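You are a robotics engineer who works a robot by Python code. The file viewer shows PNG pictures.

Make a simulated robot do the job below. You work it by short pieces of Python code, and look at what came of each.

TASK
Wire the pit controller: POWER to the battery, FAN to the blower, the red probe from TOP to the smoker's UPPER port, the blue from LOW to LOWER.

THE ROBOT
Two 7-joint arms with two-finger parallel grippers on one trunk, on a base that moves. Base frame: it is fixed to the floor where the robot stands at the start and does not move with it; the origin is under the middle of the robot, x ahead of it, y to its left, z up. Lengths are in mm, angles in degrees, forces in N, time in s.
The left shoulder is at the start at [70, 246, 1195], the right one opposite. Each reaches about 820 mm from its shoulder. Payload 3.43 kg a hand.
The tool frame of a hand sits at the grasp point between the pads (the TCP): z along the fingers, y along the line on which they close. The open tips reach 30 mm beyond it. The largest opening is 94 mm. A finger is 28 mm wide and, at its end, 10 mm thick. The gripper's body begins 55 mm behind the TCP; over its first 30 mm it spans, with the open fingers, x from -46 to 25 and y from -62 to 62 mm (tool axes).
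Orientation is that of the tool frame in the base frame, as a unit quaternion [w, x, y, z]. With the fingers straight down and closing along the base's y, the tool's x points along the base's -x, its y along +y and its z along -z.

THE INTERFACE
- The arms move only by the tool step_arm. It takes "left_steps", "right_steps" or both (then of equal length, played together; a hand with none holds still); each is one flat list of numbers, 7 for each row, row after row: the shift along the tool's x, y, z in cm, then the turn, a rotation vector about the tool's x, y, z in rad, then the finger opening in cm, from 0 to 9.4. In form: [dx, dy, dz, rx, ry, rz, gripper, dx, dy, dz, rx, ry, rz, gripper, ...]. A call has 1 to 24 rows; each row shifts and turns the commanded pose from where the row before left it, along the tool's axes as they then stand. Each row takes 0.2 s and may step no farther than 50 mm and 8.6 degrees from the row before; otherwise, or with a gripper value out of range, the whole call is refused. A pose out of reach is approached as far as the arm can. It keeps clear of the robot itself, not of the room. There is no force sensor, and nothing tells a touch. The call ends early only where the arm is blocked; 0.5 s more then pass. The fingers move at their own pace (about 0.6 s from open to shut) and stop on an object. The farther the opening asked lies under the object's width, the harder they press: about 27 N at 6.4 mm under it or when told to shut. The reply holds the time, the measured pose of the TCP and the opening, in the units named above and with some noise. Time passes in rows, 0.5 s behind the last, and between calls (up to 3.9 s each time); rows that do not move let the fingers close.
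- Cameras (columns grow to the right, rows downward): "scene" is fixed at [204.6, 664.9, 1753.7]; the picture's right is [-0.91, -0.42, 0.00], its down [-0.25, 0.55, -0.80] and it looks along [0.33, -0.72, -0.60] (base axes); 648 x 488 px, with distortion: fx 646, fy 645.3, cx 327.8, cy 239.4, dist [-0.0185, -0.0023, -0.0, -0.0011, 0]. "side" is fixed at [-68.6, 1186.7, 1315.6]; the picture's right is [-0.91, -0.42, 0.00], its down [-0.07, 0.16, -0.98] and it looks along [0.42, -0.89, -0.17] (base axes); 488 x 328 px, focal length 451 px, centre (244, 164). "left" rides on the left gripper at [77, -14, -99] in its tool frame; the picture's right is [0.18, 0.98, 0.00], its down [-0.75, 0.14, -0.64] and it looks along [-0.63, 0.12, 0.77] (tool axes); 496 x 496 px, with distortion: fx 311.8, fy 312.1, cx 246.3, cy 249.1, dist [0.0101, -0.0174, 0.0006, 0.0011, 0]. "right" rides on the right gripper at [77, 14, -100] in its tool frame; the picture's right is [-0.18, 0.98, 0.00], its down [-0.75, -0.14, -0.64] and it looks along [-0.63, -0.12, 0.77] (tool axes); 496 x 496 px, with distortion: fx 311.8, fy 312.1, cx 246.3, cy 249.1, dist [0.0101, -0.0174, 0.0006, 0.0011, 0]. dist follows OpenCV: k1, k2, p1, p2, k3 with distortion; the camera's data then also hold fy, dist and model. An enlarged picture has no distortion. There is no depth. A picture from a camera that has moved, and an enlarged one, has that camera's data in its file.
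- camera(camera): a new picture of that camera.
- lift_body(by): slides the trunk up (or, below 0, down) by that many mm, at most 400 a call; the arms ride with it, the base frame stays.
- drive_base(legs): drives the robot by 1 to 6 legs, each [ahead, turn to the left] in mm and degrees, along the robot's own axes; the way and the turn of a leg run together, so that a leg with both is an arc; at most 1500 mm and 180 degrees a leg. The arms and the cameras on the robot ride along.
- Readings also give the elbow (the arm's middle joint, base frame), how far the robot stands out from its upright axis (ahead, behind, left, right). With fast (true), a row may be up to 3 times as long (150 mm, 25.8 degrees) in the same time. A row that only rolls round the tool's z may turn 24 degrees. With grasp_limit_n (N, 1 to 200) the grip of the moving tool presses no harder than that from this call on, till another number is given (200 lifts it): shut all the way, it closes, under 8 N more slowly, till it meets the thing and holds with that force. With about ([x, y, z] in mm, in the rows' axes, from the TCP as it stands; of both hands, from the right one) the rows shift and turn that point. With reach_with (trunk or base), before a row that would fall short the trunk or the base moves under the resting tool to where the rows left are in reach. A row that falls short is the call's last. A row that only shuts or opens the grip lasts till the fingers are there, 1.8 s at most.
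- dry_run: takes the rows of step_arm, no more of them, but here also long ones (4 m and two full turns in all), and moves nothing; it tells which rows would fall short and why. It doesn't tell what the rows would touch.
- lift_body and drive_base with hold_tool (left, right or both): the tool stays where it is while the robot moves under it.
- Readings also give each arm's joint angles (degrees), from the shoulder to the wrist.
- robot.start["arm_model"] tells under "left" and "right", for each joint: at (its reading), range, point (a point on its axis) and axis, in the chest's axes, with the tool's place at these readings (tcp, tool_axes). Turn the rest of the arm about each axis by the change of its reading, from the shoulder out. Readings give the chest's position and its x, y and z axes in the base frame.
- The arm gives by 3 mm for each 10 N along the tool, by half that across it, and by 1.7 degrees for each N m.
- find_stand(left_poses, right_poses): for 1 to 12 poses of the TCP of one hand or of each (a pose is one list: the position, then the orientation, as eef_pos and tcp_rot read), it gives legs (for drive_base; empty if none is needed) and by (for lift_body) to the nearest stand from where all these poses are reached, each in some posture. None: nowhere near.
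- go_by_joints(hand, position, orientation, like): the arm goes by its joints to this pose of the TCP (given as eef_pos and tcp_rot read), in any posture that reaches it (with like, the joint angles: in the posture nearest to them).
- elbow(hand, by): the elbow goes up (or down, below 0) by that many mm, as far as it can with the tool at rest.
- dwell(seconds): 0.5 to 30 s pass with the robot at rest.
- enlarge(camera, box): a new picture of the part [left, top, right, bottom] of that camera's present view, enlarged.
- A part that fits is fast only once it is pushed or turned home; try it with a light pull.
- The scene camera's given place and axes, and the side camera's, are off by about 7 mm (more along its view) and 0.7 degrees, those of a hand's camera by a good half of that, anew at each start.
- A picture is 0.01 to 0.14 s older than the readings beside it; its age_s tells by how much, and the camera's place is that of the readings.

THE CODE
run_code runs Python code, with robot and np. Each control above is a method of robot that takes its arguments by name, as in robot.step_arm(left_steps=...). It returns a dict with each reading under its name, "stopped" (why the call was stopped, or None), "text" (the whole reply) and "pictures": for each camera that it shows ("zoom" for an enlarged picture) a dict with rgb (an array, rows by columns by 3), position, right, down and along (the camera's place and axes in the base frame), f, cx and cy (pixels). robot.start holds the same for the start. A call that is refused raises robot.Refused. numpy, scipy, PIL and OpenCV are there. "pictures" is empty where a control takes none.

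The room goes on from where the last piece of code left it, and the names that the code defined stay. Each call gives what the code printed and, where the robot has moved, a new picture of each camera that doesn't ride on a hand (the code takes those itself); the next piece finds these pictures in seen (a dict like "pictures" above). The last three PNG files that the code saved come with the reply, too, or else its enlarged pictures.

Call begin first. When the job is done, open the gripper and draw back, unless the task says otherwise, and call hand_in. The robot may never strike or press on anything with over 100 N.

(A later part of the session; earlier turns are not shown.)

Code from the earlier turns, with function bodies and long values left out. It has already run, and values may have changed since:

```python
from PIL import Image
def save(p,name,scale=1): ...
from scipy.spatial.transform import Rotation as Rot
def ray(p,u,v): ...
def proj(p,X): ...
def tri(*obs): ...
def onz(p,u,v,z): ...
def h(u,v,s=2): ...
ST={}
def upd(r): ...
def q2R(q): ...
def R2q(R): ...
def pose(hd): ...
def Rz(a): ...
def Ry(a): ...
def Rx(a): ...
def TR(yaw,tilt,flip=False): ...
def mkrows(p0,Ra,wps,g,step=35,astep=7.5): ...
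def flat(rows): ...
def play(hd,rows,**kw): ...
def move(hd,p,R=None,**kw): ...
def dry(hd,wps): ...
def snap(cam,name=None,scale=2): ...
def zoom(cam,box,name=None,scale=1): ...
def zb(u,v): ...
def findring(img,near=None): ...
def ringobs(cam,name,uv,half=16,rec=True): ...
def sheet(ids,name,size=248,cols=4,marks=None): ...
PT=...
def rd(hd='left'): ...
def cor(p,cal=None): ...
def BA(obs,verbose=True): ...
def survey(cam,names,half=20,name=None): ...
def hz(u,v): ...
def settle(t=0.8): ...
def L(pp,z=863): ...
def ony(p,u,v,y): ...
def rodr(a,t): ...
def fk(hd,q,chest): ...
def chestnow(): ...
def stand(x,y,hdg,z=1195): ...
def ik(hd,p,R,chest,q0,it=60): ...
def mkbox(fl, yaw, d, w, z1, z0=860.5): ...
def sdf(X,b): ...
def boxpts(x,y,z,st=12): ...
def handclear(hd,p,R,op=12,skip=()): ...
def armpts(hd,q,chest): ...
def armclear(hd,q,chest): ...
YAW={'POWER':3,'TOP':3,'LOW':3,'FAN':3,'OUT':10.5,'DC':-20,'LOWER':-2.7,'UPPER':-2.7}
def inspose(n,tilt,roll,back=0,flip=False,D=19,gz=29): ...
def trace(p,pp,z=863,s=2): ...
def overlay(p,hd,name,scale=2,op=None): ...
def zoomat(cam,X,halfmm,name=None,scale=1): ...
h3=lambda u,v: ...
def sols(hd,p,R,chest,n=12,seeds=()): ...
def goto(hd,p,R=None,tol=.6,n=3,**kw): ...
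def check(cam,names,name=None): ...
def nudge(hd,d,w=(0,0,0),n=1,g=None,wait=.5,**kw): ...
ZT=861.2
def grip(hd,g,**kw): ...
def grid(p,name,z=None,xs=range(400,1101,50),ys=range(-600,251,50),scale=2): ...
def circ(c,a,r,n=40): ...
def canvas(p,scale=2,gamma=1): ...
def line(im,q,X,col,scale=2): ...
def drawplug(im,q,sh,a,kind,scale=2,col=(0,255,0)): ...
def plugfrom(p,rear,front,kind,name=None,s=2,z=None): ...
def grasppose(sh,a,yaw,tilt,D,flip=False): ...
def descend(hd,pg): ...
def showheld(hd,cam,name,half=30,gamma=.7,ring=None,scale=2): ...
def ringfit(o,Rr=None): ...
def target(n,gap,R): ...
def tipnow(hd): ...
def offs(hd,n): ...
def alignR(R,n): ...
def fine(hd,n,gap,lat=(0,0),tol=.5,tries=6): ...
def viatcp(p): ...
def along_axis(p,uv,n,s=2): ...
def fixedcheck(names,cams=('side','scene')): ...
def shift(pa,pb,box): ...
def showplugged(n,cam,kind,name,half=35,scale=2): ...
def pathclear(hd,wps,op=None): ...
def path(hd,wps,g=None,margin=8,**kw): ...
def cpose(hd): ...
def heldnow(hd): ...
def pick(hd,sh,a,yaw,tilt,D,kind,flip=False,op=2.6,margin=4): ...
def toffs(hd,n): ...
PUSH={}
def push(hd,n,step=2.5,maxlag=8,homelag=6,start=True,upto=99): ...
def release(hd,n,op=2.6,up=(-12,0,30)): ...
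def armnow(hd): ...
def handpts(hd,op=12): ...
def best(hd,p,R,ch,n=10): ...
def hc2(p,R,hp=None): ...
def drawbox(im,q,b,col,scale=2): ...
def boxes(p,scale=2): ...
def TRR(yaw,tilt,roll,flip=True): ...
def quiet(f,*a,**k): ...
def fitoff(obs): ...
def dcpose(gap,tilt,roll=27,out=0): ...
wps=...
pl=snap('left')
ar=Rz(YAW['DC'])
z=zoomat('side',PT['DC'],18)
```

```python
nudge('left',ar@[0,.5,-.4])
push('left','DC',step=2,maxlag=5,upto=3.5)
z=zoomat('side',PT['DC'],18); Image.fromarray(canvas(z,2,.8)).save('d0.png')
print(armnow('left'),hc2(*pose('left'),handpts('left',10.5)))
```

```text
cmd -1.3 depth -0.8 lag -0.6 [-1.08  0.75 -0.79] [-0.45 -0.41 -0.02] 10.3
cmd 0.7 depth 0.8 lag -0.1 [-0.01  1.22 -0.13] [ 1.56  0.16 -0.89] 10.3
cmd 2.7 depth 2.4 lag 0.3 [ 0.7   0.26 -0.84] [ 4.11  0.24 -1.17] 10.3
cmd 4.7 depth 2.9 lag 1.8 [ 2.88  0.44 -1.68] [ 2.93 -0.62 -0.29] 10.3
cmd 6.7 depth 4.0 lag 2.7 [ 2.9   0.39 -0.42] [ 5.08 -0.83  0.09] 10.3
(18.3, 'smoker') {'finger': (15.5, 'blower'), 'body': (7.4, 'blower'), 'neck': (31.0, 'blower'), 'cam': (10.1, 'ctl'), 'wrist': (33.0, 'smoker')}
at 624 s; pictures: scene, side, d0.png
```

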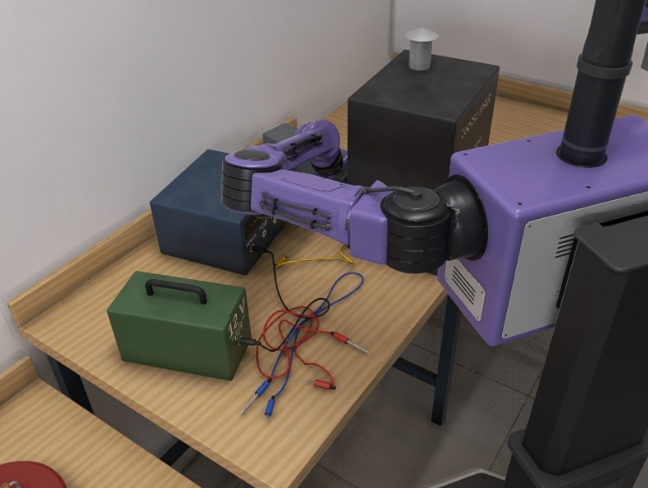

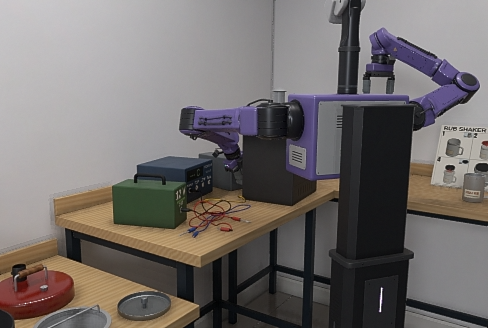

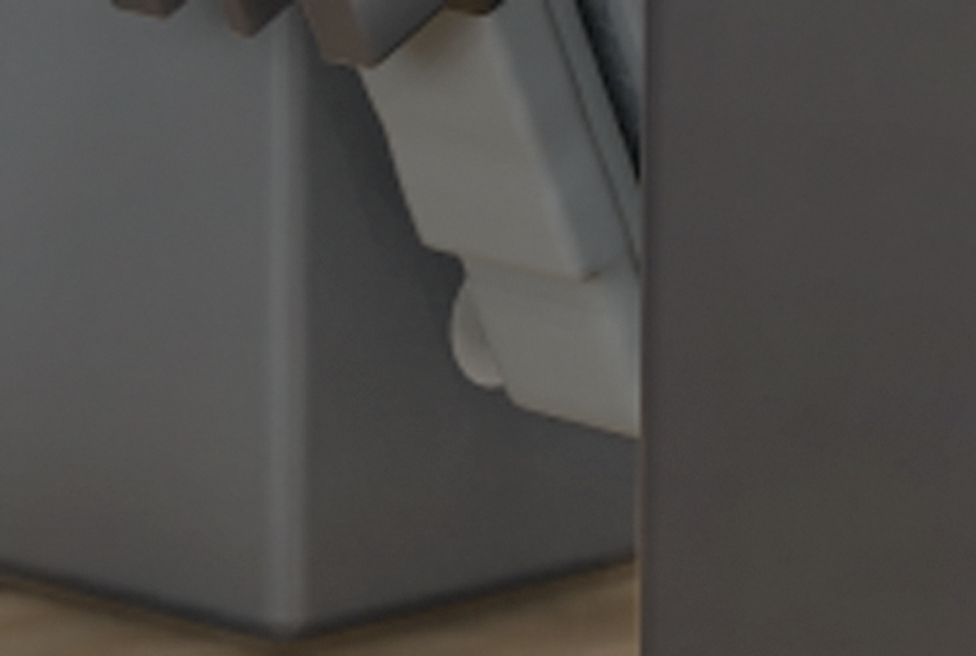

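```python
def turnabout(hd,w,pivot,d=(0,0,0),n=3):
    P_=pose(hd)[0]; Rw=Rot.from_rotvec(np.radians(w)).as_matrix()
    return nudge(hd,Rw@(P_-pivot)+pivot-P_+np.array(d,float),w,n=n)
w=np.degrees(Rot.from_matrix(dcpose(0,6.5)[1]@dcpose(0,2.5)[1].T).as_rotvec()); print(w)
turnabout('left',w,PT['DC'],d=ar@[0,.5,0])
print(offs('left','DC'),toffs('left','DC'),heldnow('left')[1]@ar)
print(armnow('left'),hc2(*pose('left'),handpts('left',10.5)))
z=zoomat('side',PT['DC'],18); Image.fromarray(canvas(z,2,.8)).save('d0.png')
push('left','DC',step=2,maxlag=6,homelag=4.5,start=False)
z=zoomat('side',PT['DC'],18); Image.fromarray(canvas(z,2,.8)).save('d1.png')
print(armnow('left'),hc2(*pose('left'),handpts('left',10.5)))
pl=snap('left'); Image.fromarray(boxes(pl)).save('l2.png')
```

```text
[-1.19 -3.36  1.82]
[ 4.89 -0.27 -0.2 ] [ 2.85  0.87 -0.43] [ 1.   -0.   -0.01]
(5.2, 'smoker') {'finger': (15.8, 'blower'), 'body': (13.0, 'blower'), 'neck': (30.8, 'smoker'), 'cam': (9.5, 'ctl'), 'wrist': (18.9, 'smoker')}
cmd 8.7 depth 3.7 lag 5.0 [ 3.22  0.84 -0.36] [ 4.1   0.66 -1.21] 10.3
cmd 10.7 depth 8.0 lag 2.7 [ 7.85  0.38 -0.53] [8.11 0.39 0.3 ] 10.3
cmd 12.7 depth 8.6 lag 4.1 [ 8.08  0.22 -0.58] [ 9.07 -1.29 -0.43] 10.3
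cmd 14.7 depth 8.9 lag 5.8 [ 8.23  0.21 -0.37] [ 9.61 -1.21 -0.6 ] 10.3
(9.4, 'smoker') {'finger': (10.5, 'blower'), 'body': (7.8, 'blower'), 'neck': (30.8, 'blower'), 'cam': (9.1, 'ctl'), 'wrist': (24.0, 'smoker')}
at 631 s; pictures: scene, side, d0.png, d1.png, l2.png
```

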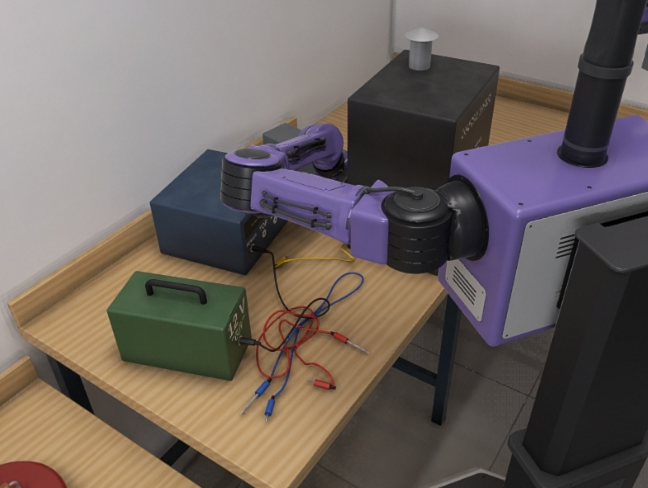

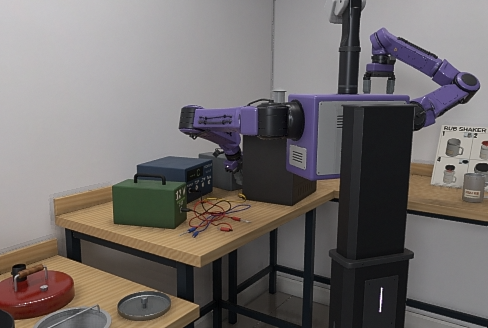

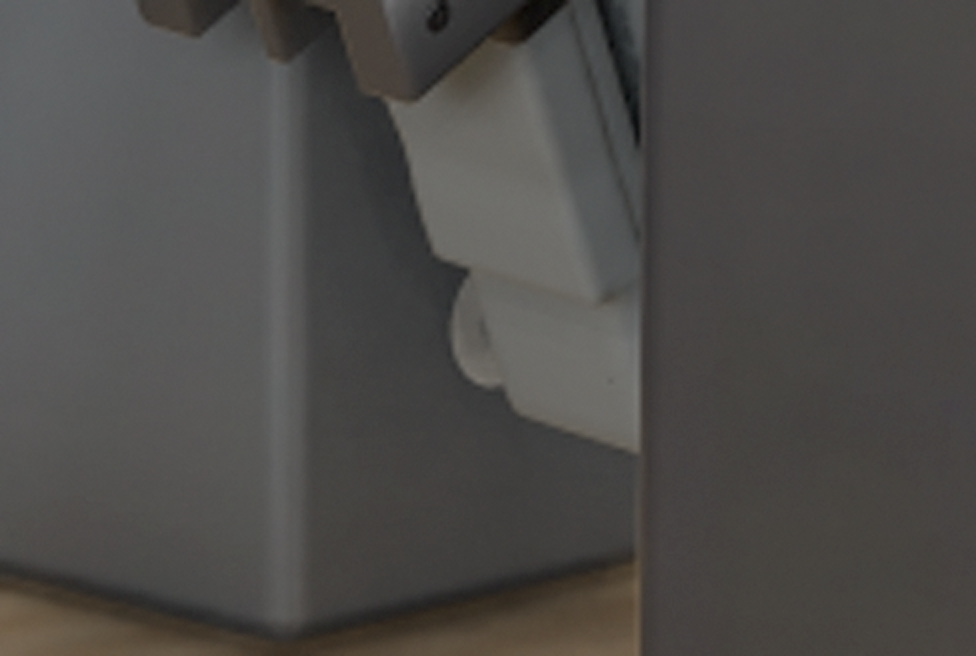

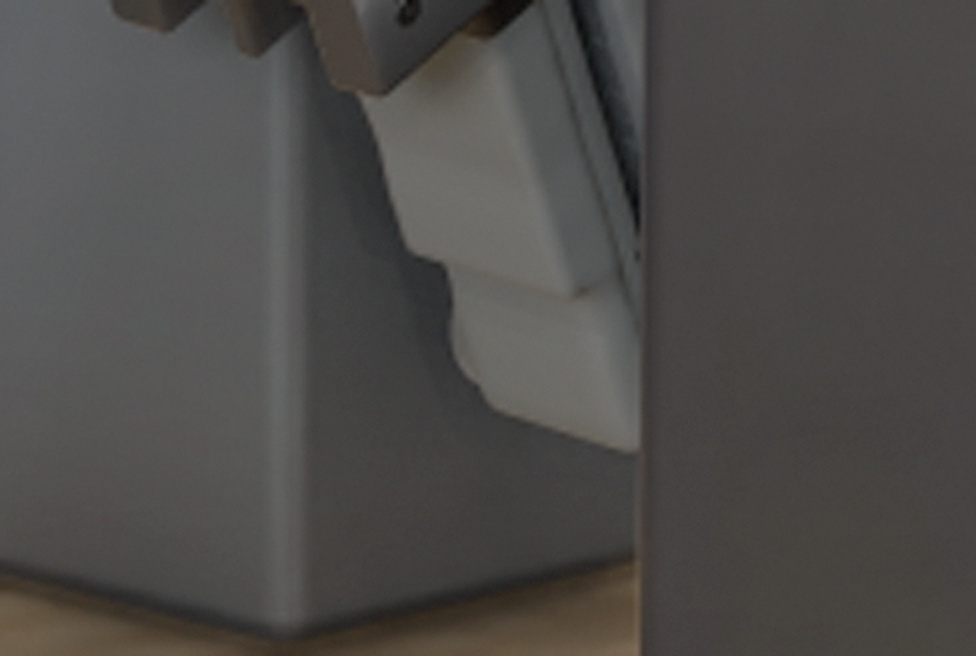

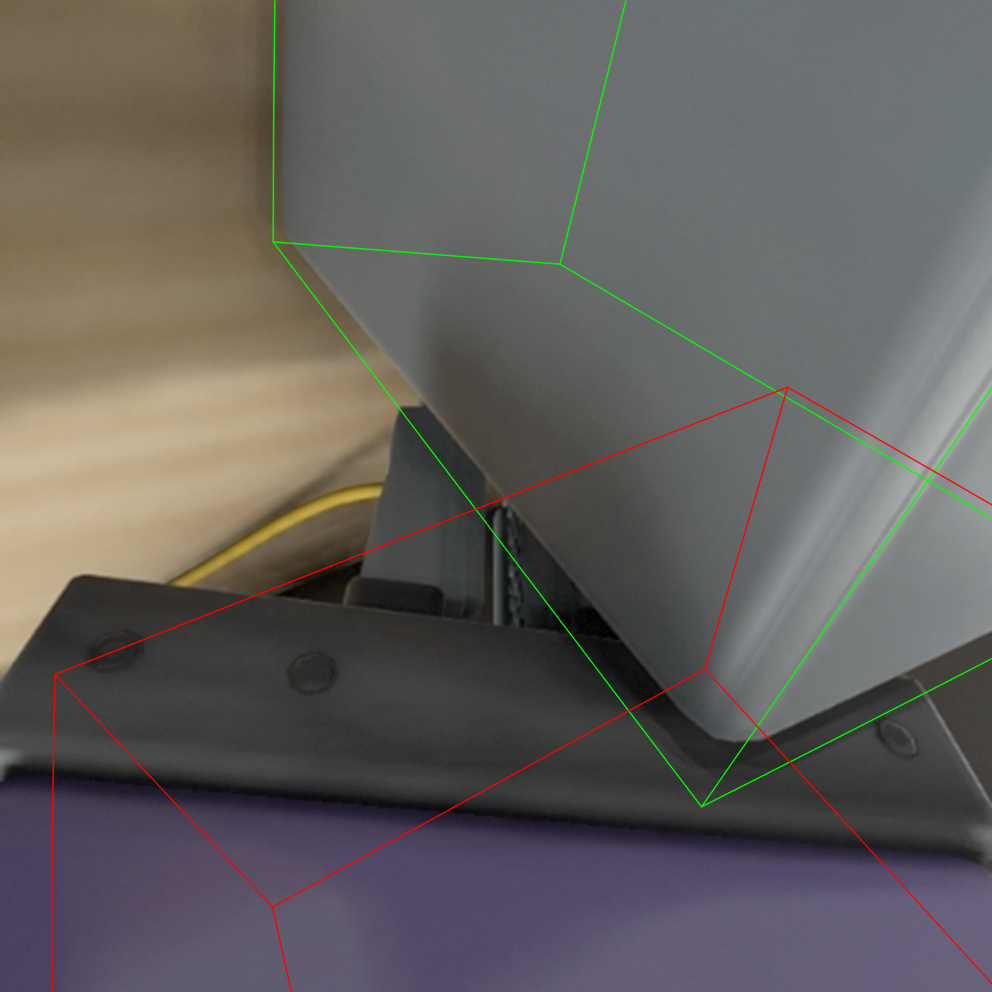

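```python
push('left','DC',step=1.7,maxlag=6,homelag=4.5,start=False)
z=zoomat('side',PT['DC'],18); Image.fromarray(canvas(z,2,.8)).save('d0.png')
nudge('left',ar@[-(PUSH['lag']-1.5),0,0],n=2); print(toffs('left','DC'),offs('left','DC'))
z=zoomat('side',PT['DC'],18); Image.fromarray(canvas(z,2,.8)).save('d1.png')
```

```text
cmd 16.4 depth 8.6 lag 7.8 [ 8.6   0.08 -0.44] [ 8.66 -0.81  0.47] 10.3
[ 8.58  0.12 -0.5 ] [ 9.7  -1.29 -0.09]
at 633 s; pictures: scene, side, d0.png, d1.png
```

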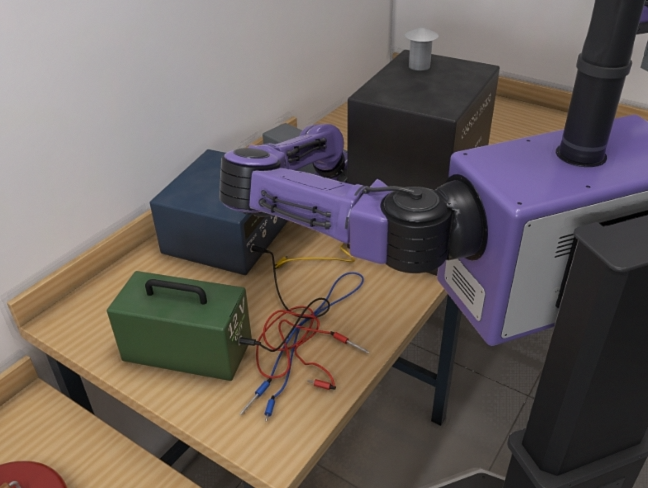

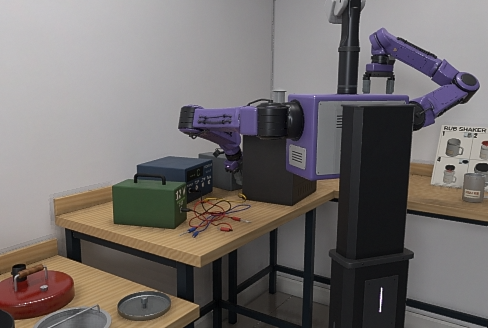

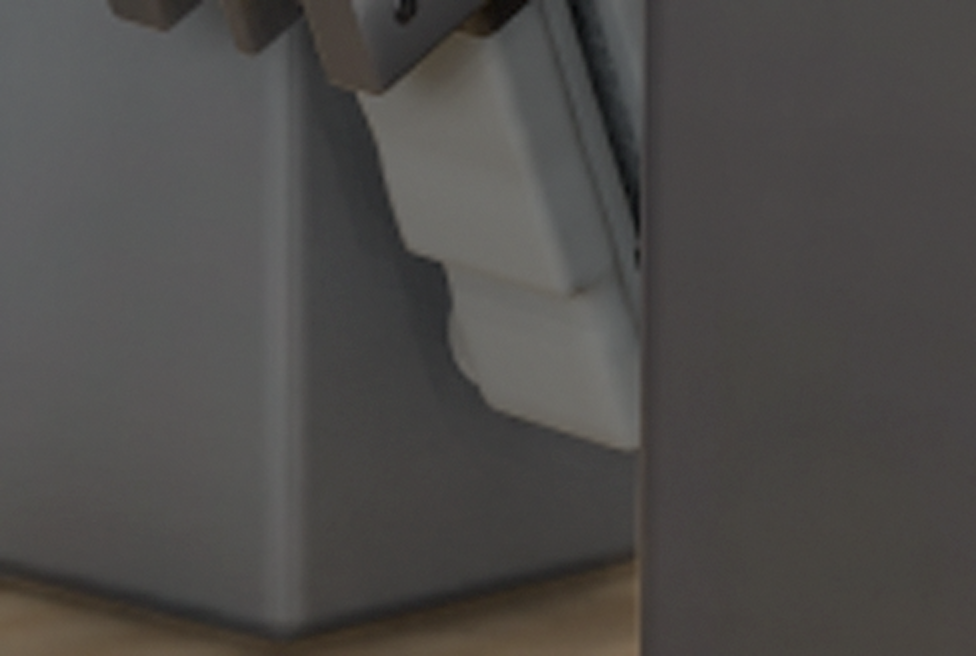

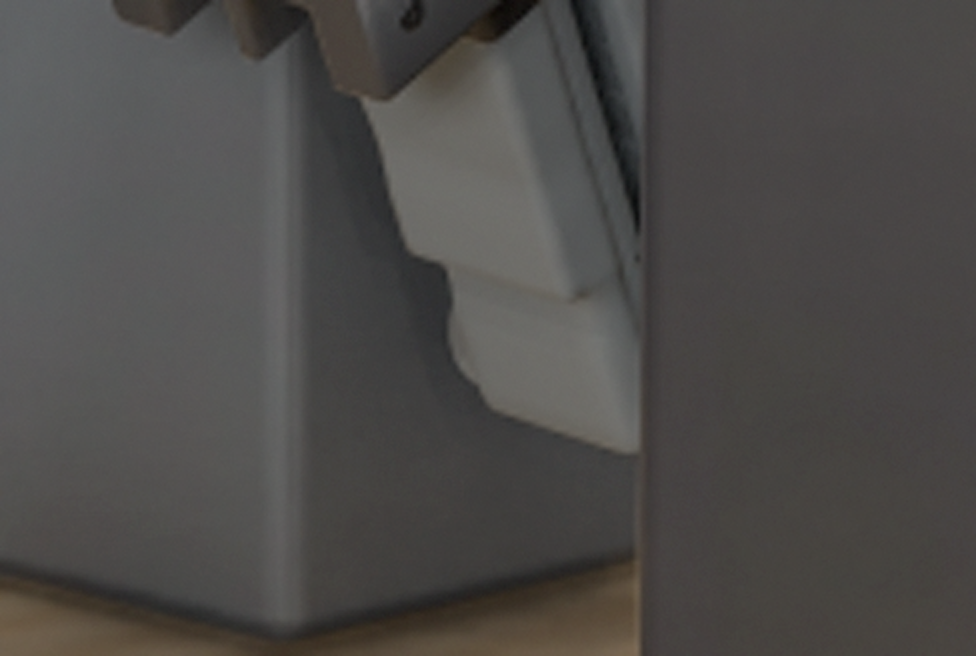

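```python
grip('left',2.2)
P_,R_=pose('left')
nudge('left',-R_[:,2]*25,n=4); print(armnow('left'))
move('left',*dcpose(0,3,27,90),step=10,margin=5); print(armnow('left'))
move('left',*dcpose(4,3,27,140),step=12); settle(.6); print(armnow('left'))
showplugged('DC','side','barrel','d1.png')
z=zoomat('left',PT['DC']-20*ar[:,0],45); Image.fromarray(canvas(z,2,.7)).save('l1.png')
snap('left','l.png');
```

```text
opening 21.7 [ 720.6 -489.   924.2]
(7.7, 'smoker')
left at [ 722.4 -446.1 1005. ] err [ 0.58 -0.3  -0.91] rot err [ 0.15  0.03 -0.06] open 21.7
(23.0, 'smoker')
left at [ 723.3 -421.4 1050.8] err [0.15 0.82 0.41] rot err [-0.15  0.33  0.46] open 21.7
(34.3, 'smoker')
at 640 s; pictures: scene, side, d1.png, l1.png, l.png
```

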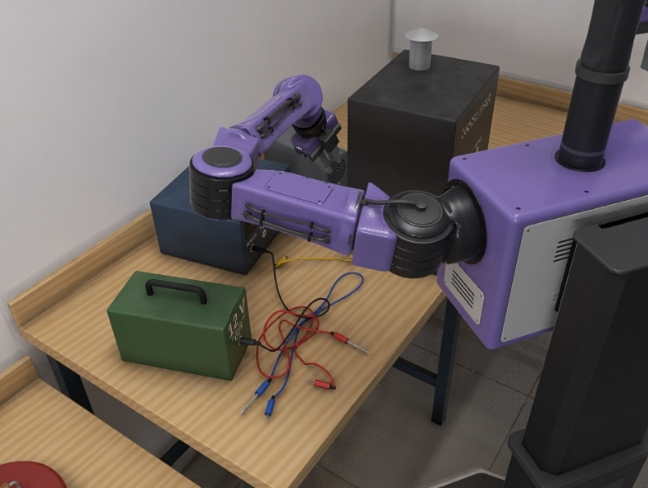

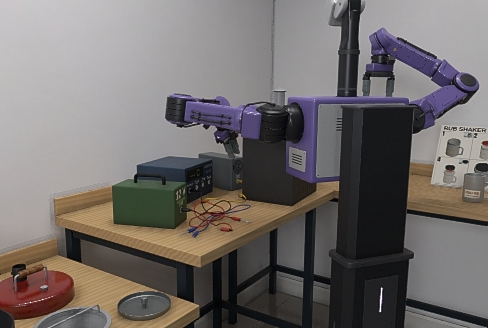

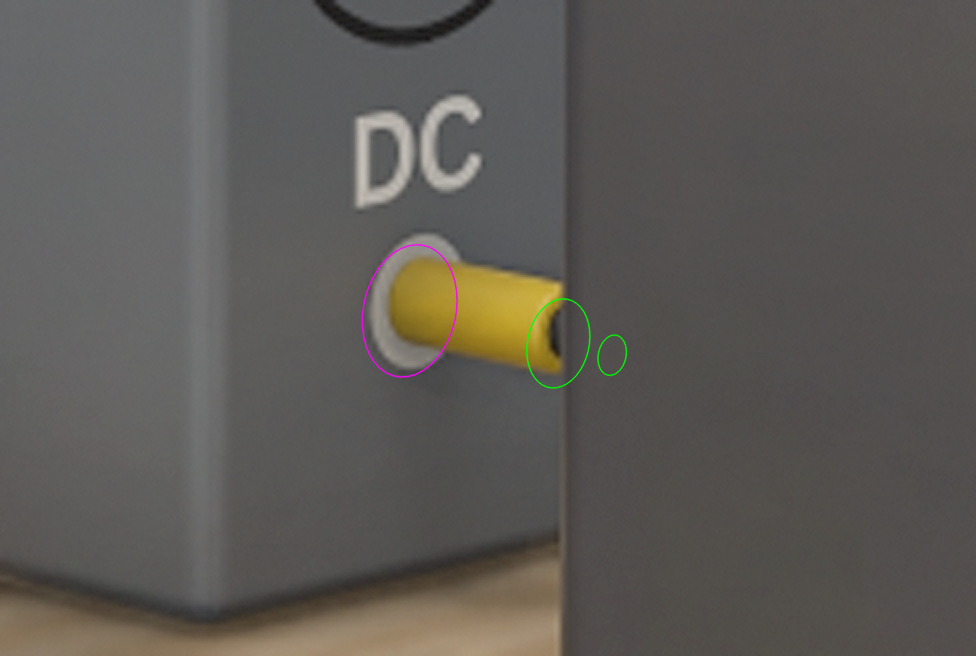

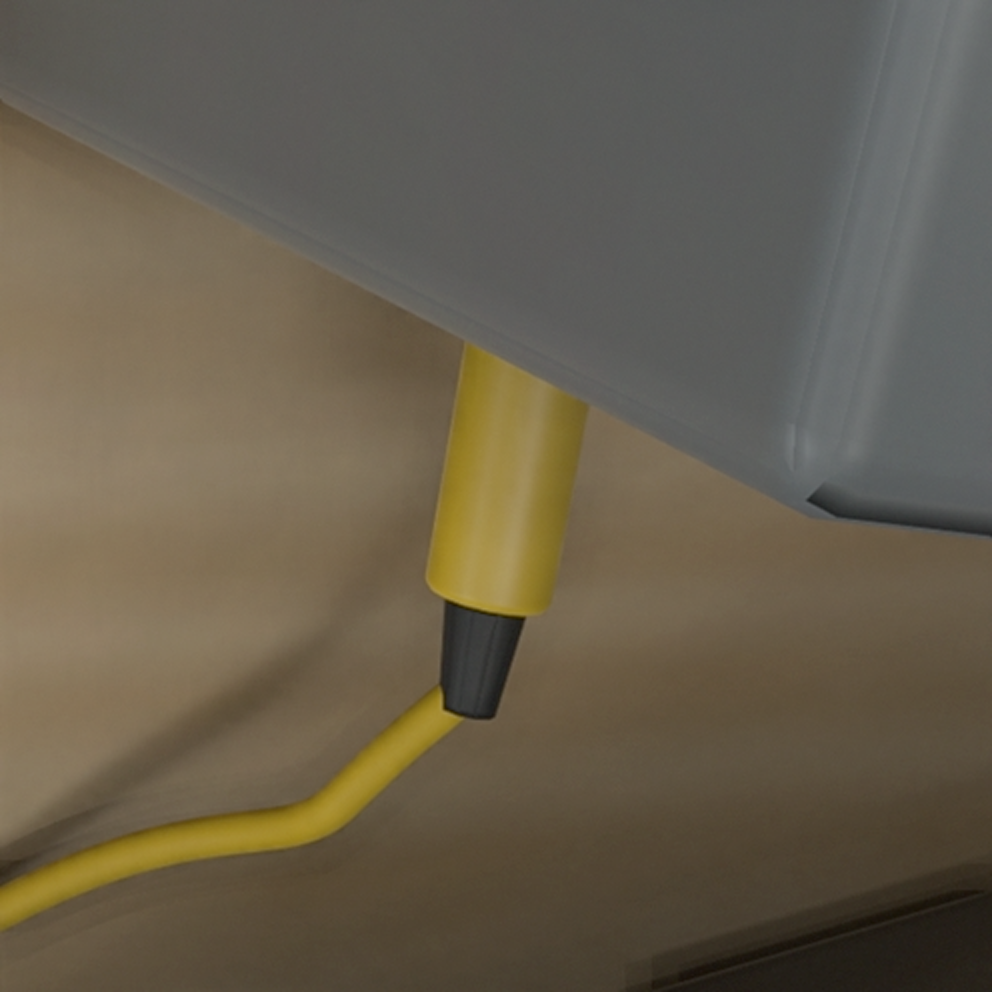

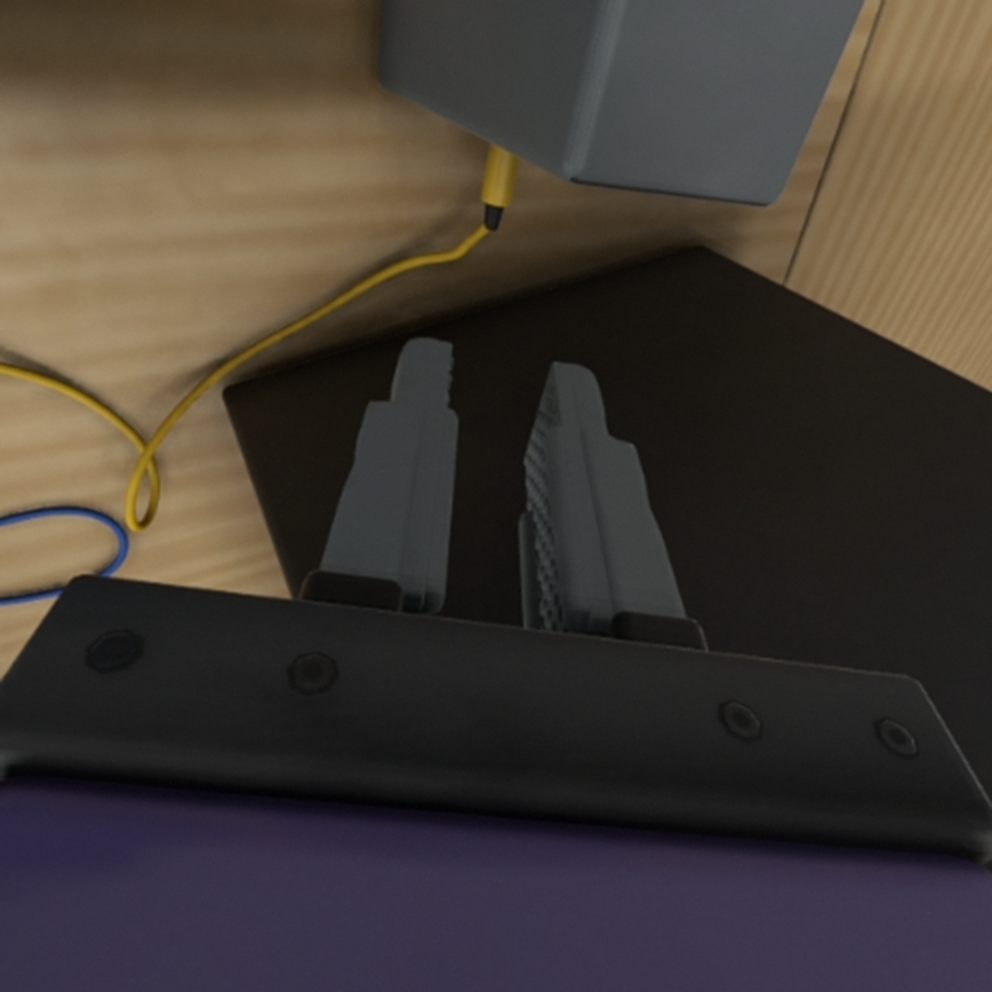

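```python
wps=[((748,-395,1060),TRR(-25,14,20)),((755,-372,1040),TRR(-40,32,8)),((745,-365,1000),TRR(-55,45,-3))]
print(pathclear('left',wps)); path('left',wps,step=15,astep=6); settle(.8); print(armnow('left'))
showplugged('DC','left','barrel','l1.png',half=30)
wps=[((730,-320,1020),TRR(-70,25,0)),((722,-285,985),TRR(-75,15,0))]
print(pathclear('left',wps),[best('left',*w,chestnow(),n=3) for w in wps]); dry('left',wps)
z=zoomat('scene',(700,-290,870),120,'s.png')
```

```text
{'finger': (35.0, 'ctl'), 'body': (19.9, 'smoker'), 'neck': (40.3, 'smoker'), 'cam': (70.1, 'smoker'), 'wrist': (35.9, 'smoker')}
left at [ 744.5 -366.1  999.2] err [-0.5 -1.1 -0.8] rot err [-0.13  0.1  -0.17] open 21.7
(53.6, 'smoker')
{'finger': (45.0, 'ctl'), 'body': (25.5, 'smoker'), 'neck': (53.1, 'smoker'), 'cam': (74.4, 'smoker'), 'wrist': (68.5, 'smoker')} [[(21, (85.1, 'smoker'), [124.0, 75.0, 53.0, 123.0, -76.0, -69.0, -138.0])], [(22, (95.5, 'smoker'), [127.0, 74.0, 45.0, 122.0, -70.0, -74.0, -145.0])]]
every row is in reach
at 644 s; pictures: scene, side, l1.png, s.png
```

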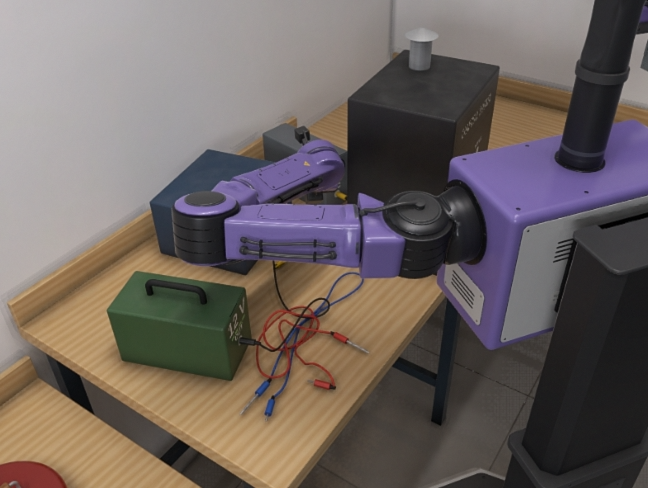

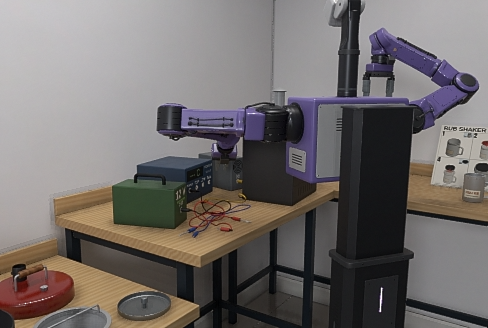

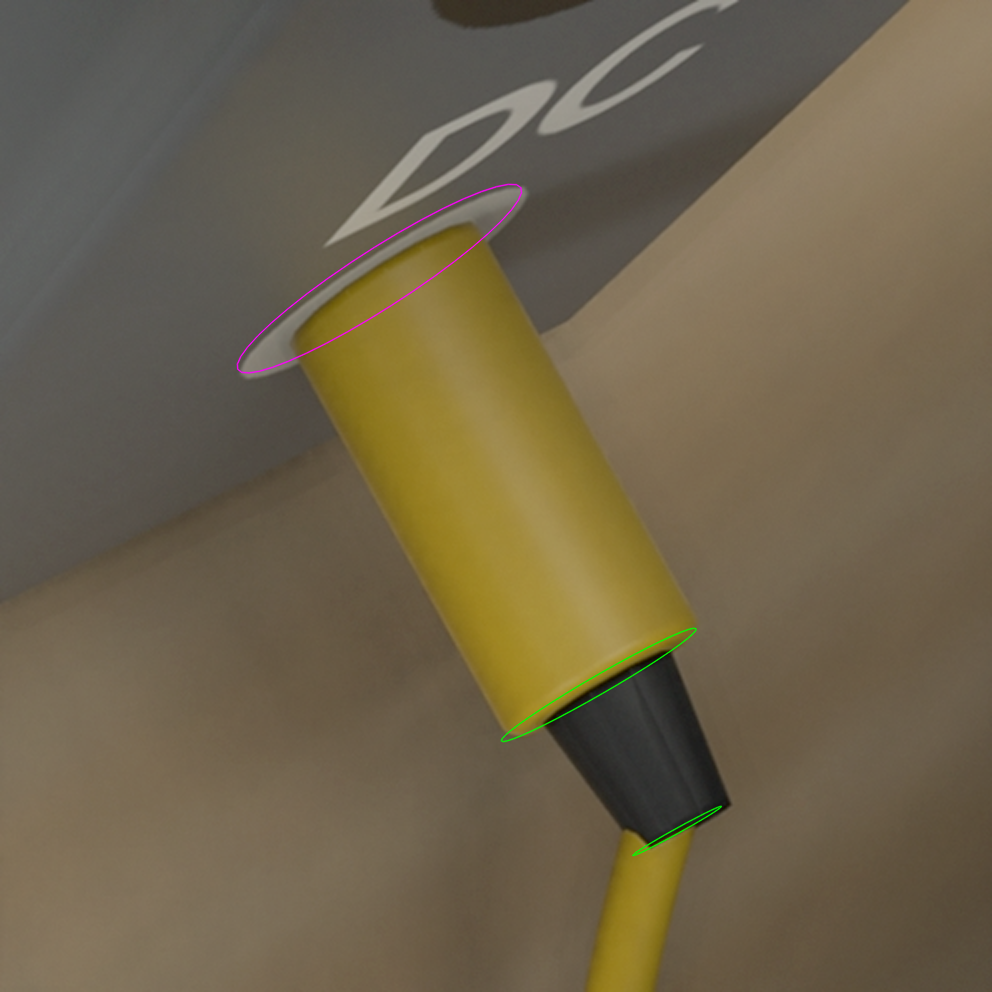

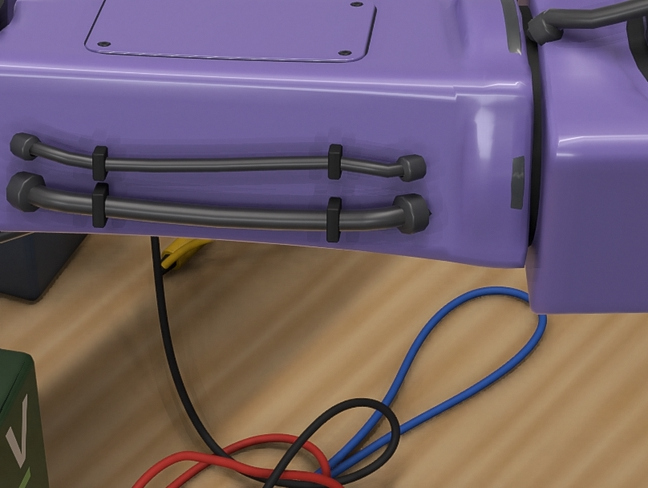

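```python
path('left',wps,step=15,astep=6); settle(.8); print(armnow('left'),ST['left_joint angles'])
pl=snap('left','l.png')
z=zoomat('left',(738,-265,867),45,'z.png',2)
```

```text
left at [ 723.1 -285.7  985.3] err [ 1.1 -0.7  0.3] rot err [-0.3  -0.28  0.04] open 21.7
(96.4, 'smoker') [108.2, 78.0, 65.6, 122.3, -71.6, -80.1, -142.9]
at 647 s; pictures: scene, side, l.png, z.png
```

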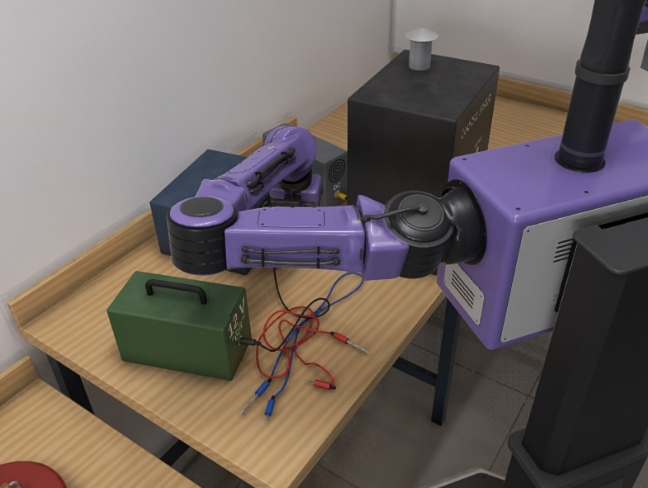

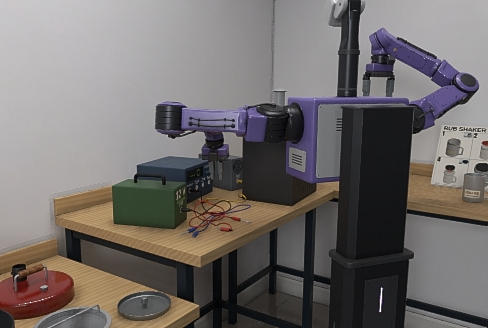

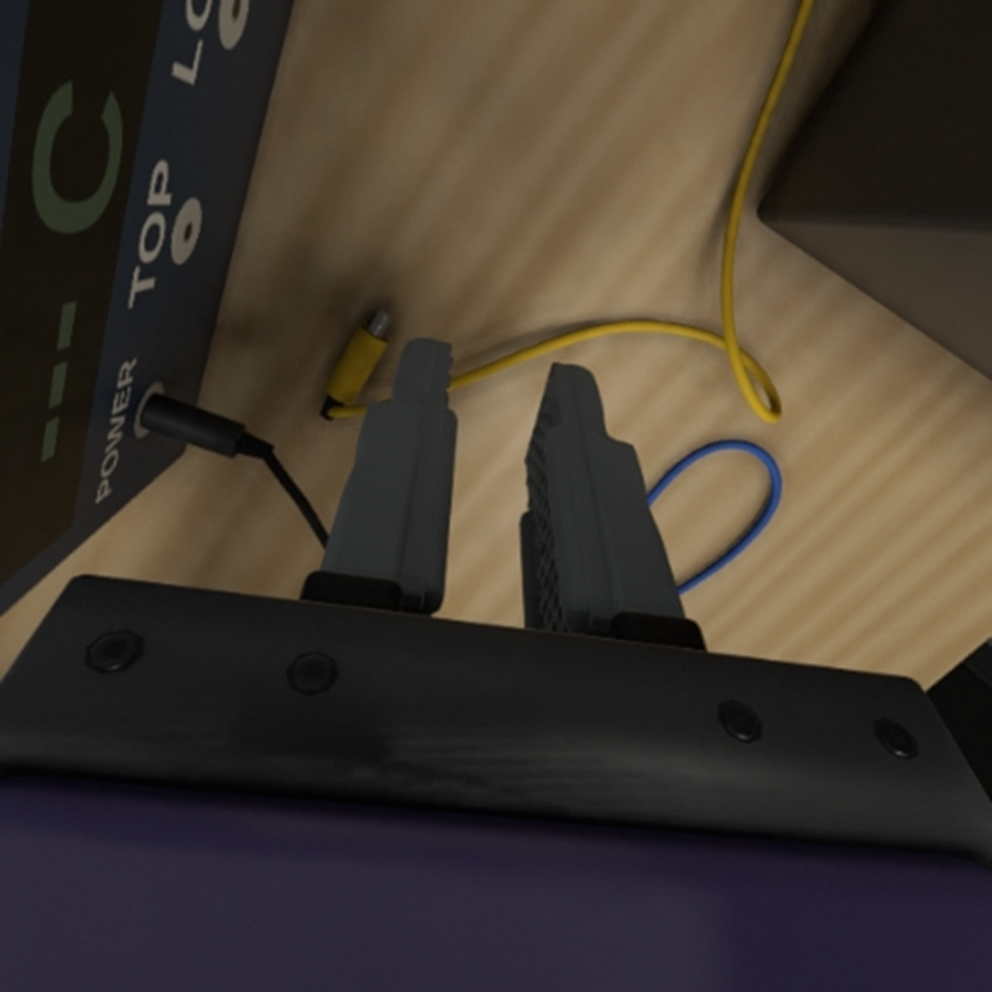

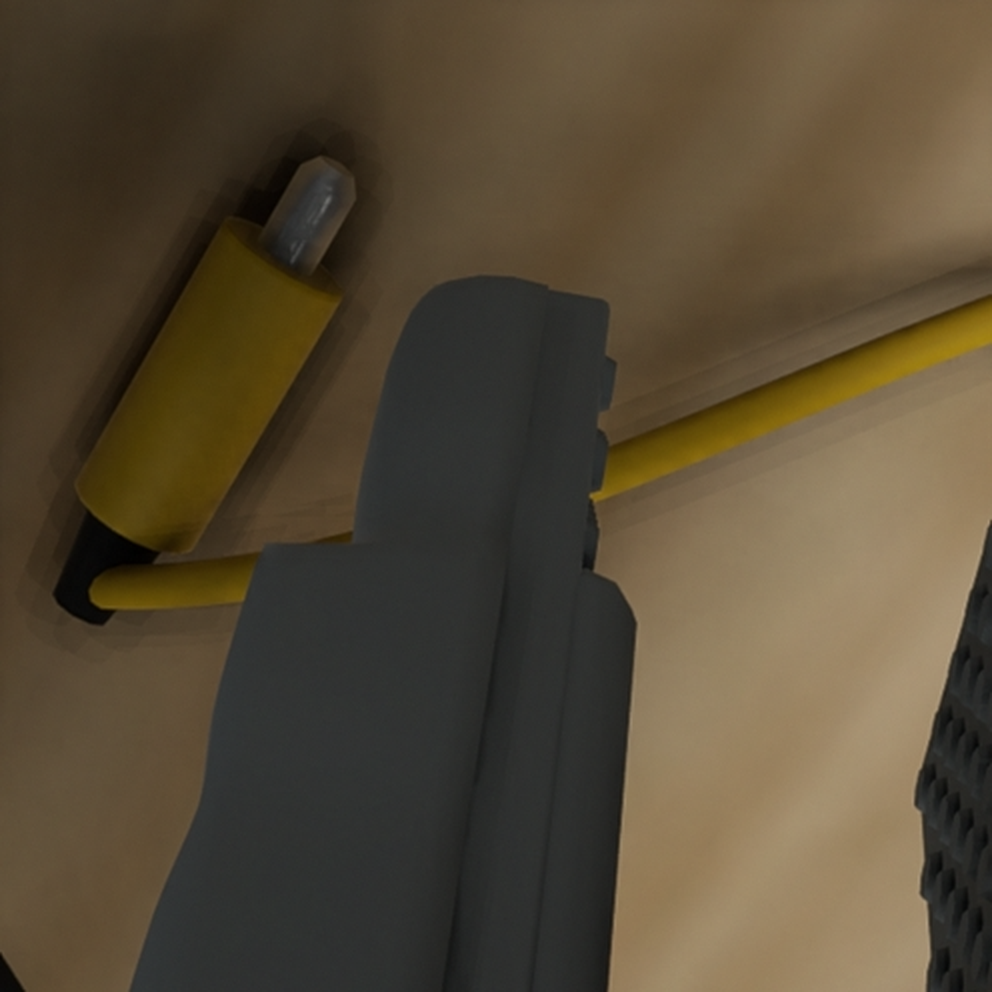

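```python
sh,a,yaw=plugfrom(z,(135,518),(283,258),'barrel')
q=cor(pl)
pts=[onz(q,*h(u,v,2),ZT+3) for u,v in [(455,384),(520,357),(580,336),(640,326),(700,336),(775,415),(730,250),(805,10)]]
for p_ in pts: print(np.round(p_))
print('blue',[np.round(onz(q,*h(u,v,2),ZT+2)) for u,v in [(650,500),(740,445),(778,490)]])
print('black',[np.round(onz(q,*h(u,v,2),zz)) for u,v,zz in [(270,450,912),(325,540,890)]])
```

```text
shoulder [ 763.11 -276.87  867.2 ] yaw -97.4 len 27.5
[ 728. -272.  864.]
[ 710. -292.  864.]
[ 694. -308.  864.]
[ 675. -321.  864.]
[ 652. -328.  864.]
[ 607. -315.  864.]
[ 660. -358.  864.]
[ 679. -427.  864.]
blue [array([ 632., -261.,  863.]), array([ 612., -298.,  863.]), array([ 585., -288.,  863.])]
black [array([ 777., -238.,  912.]), array([ 751., -202.,  890.])]
at 647 s; pictures: none, as the robot has not moved
```

```python
Rg=TR(35,0,True)
wps=[((715,-290,990),TRR(-20,8,0)),((712,-290,960),Rg),((712,-290,905),Rg),((712,-290,892),Rg)]
print(pathclear('left',wps),[best('left',*w,chestnow(),n=3) for w in wps[1::2]]); r=dry('left',wps)
print(pathclear('left',wps+[((680,-291,903),TR(20,0,True)),((632,-292,905),TR(10,0,True))]))
path('left',wps[:2],g=2.4,step=15); goto('left',*wps[2],n=1,step=12); settle(.5)
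z=zoomat('left',(712,-290,865),45,'z.png',2)
```

```text
{'finger': (1.5, 'table'), 'body': (38.1, 'smoker'), 'neck': (57.8, 'smoker'), 'cam': (15.2, 'ctl'), 'wrist': (43.1, 'smoker')} [[(30, (46.3, 'smoker'), [136.0, 49.0, 27.0, 114.0, -53.0, -67.0, -39.0])], [(33, (44.6, 'smoker'), [129.0, 38.0, 19.0, 111.0, -55.0, -49.0, -45.0])]]
every row is in reach
{'finger': (1.5, 'table'), 'body': (21.3, 'smoker'), 'neck': (42.3, 'smoker'), 'cam': (15.2, 'ctl'), 'wrist': (27.6, 'smoker')}
left at [ 711.6 -289.5  960.5] err [-0.4  0.5  0.5] rot err [ 0.4   0.25 -0.2 ] open 24.4
left at [ 710.6 -289.7  904.8] err [-1.4  0.3 -0.2] rot [-0.11 -0.03  0.28] open 24.4 q [105.  62.  55. 112. -69. -80. -29.]
at 654 s; pictures: scene, side, z.png
```

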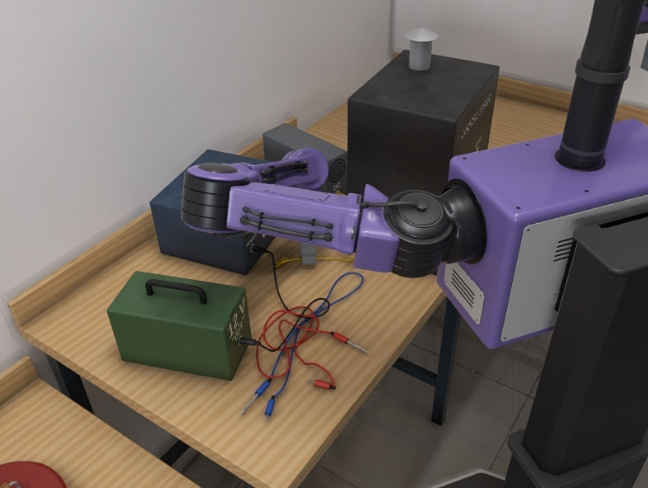

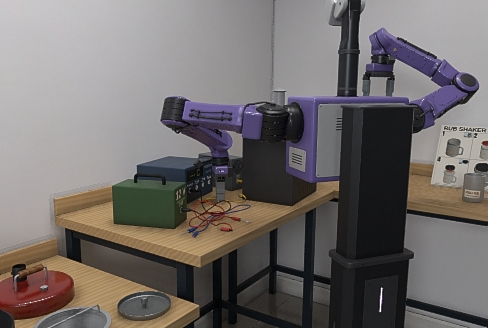

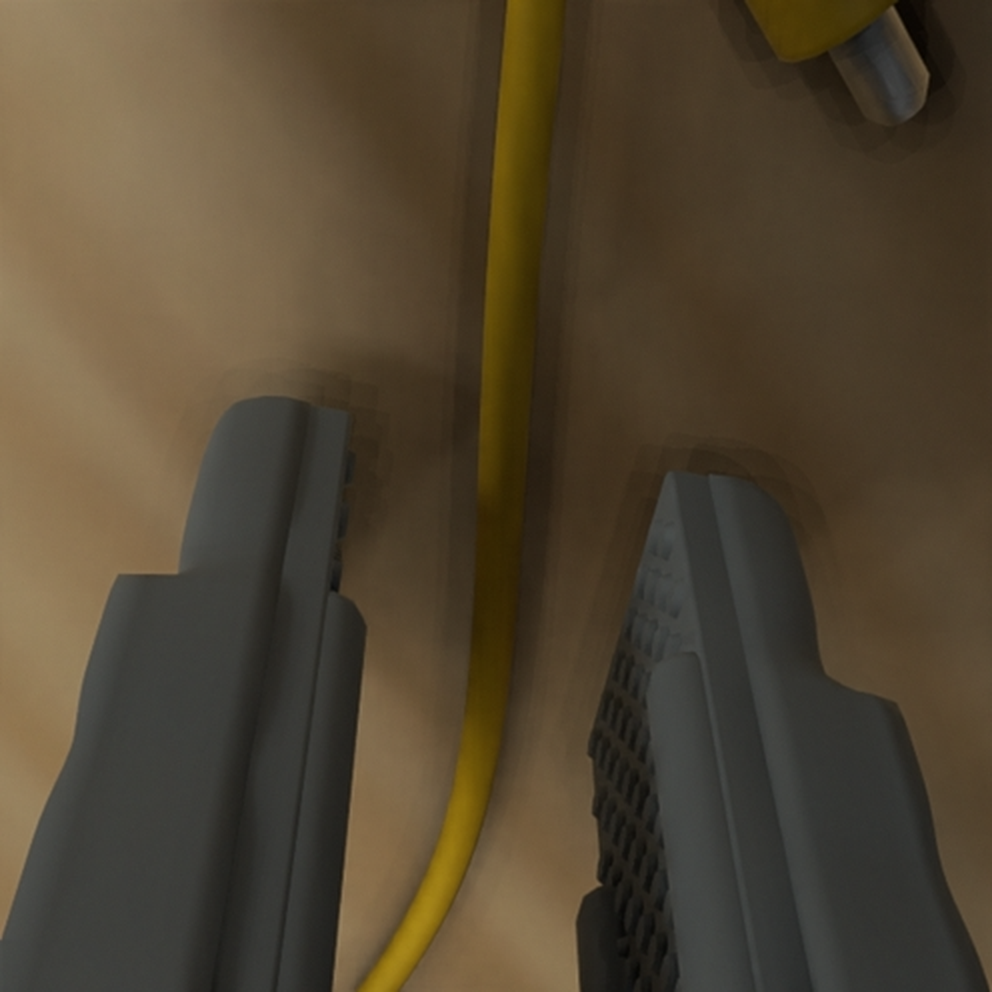

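```python
nudge('left',[0,0,891.5-pose('left')[0][2]],n=3); print(pose('left')[0])
grip('left',0,grasp_limit_n=12)
nudge('left',[-3,0,10],n=2)
path('left',[((680,-291,903),TR(22,0,True)),((634,-292,904),TR(8,0,True))],step=7,astep=4); settle(.6)
print(armnow('left'),ST['left_opening'])
pl=snap('left','l.png')
z=zoomat('scene',(700,-290,870),120,'s.png')
```

```text
[ 711.1 -288.9  890.1]
opening 3.4 [ 711.2 -289.1  890. ]
left at [ 631.4 -292.7  904.5] err [-2.6 -0.7  0.5] rot err [0.11 0.12 0.02] open 3.4
(19.1, 'smoker') 3.4
at 663 s; pictures: scene, side, l.png, s.png
```

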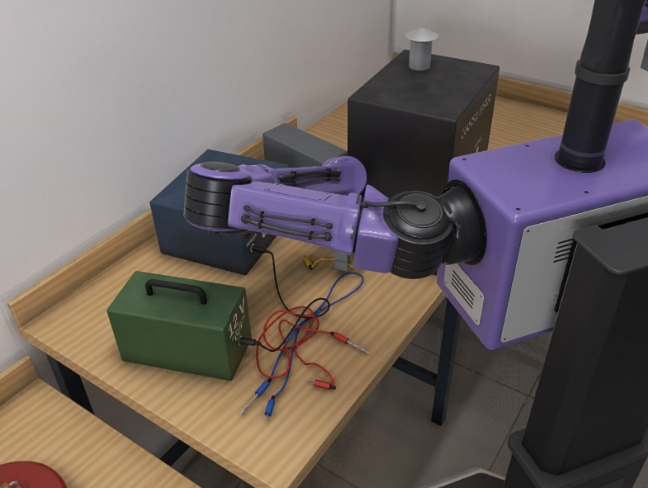

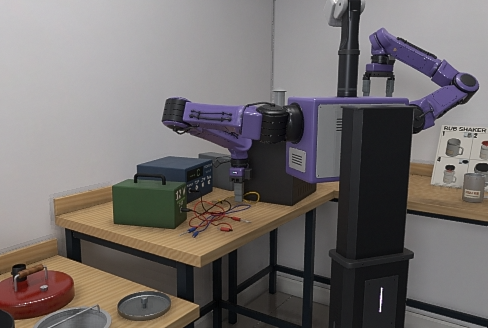

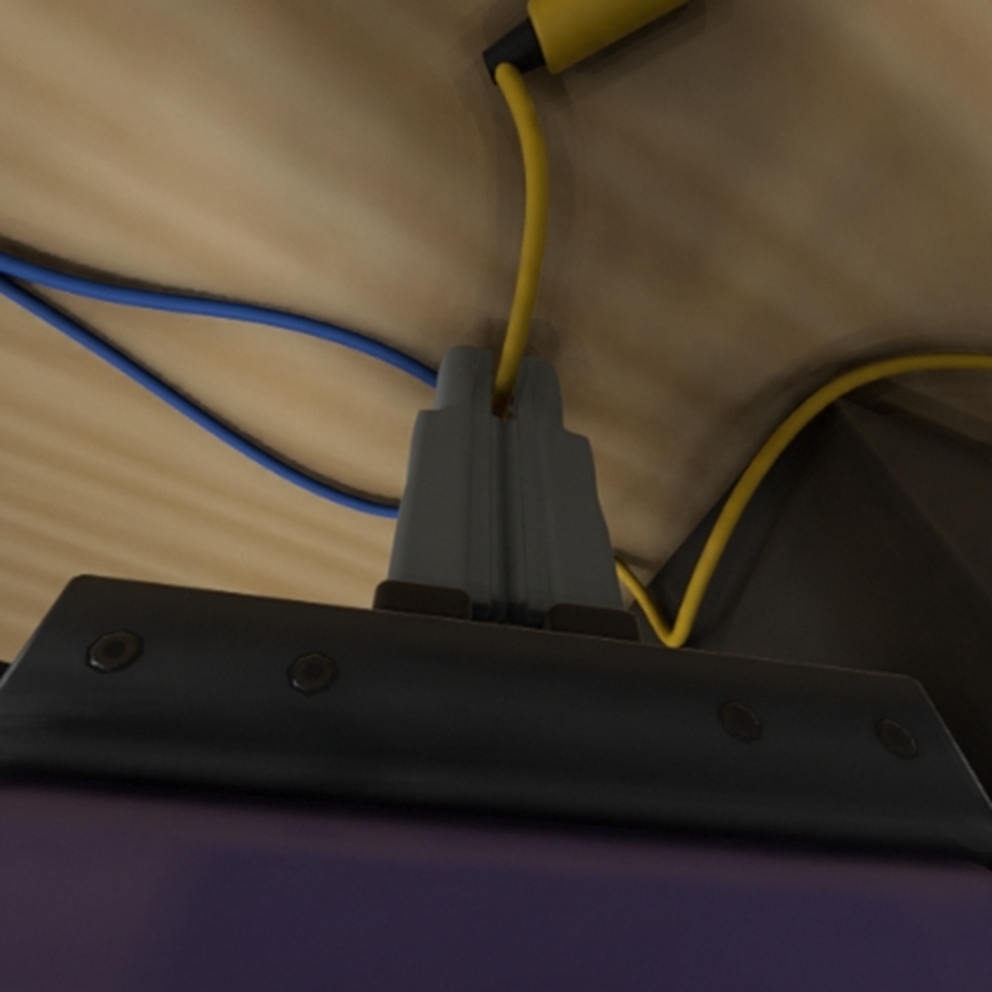

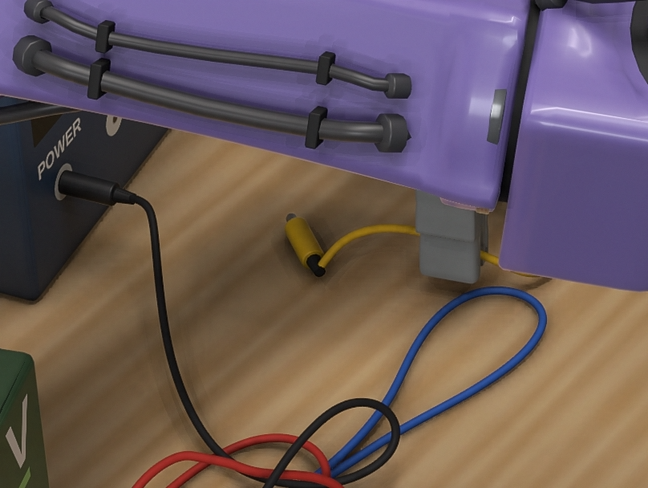

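```python
nudge('left',[0,0,-6],n=2); grip('left',2.4,grasp_limit_n=200)
wps=[((640,-285,945),TR(8,0,True)),((700,-285,960),TR(-45,15,True))]
print(pathclear('left',wps)); path('left',wps,step=12,astep=6); settle(.8); print(armnow('left'))
pl=snap('left','l.png')
z=zoomat('left',(715,-292,867),40,'z.png',2)
```

```text
opening 23.5 [ 632.2 -292.5  897.2]
{'finger': (18.6, 'table'), 'body': (23.1, 'smoker'), 'neck': (43.3, 'smoker'), 'cam': (76.9, 'ctl'), 'wrist': (28.8, 'smoker')}
left at [ 699.  -284.9  962.1] err [-1.   0.1  2.1] rot err [ 0.13  0.02 -0.05] open 23.5
(65.6, 'smoker')
at 670 s; pictures: scene, side, l.png, z.png
```

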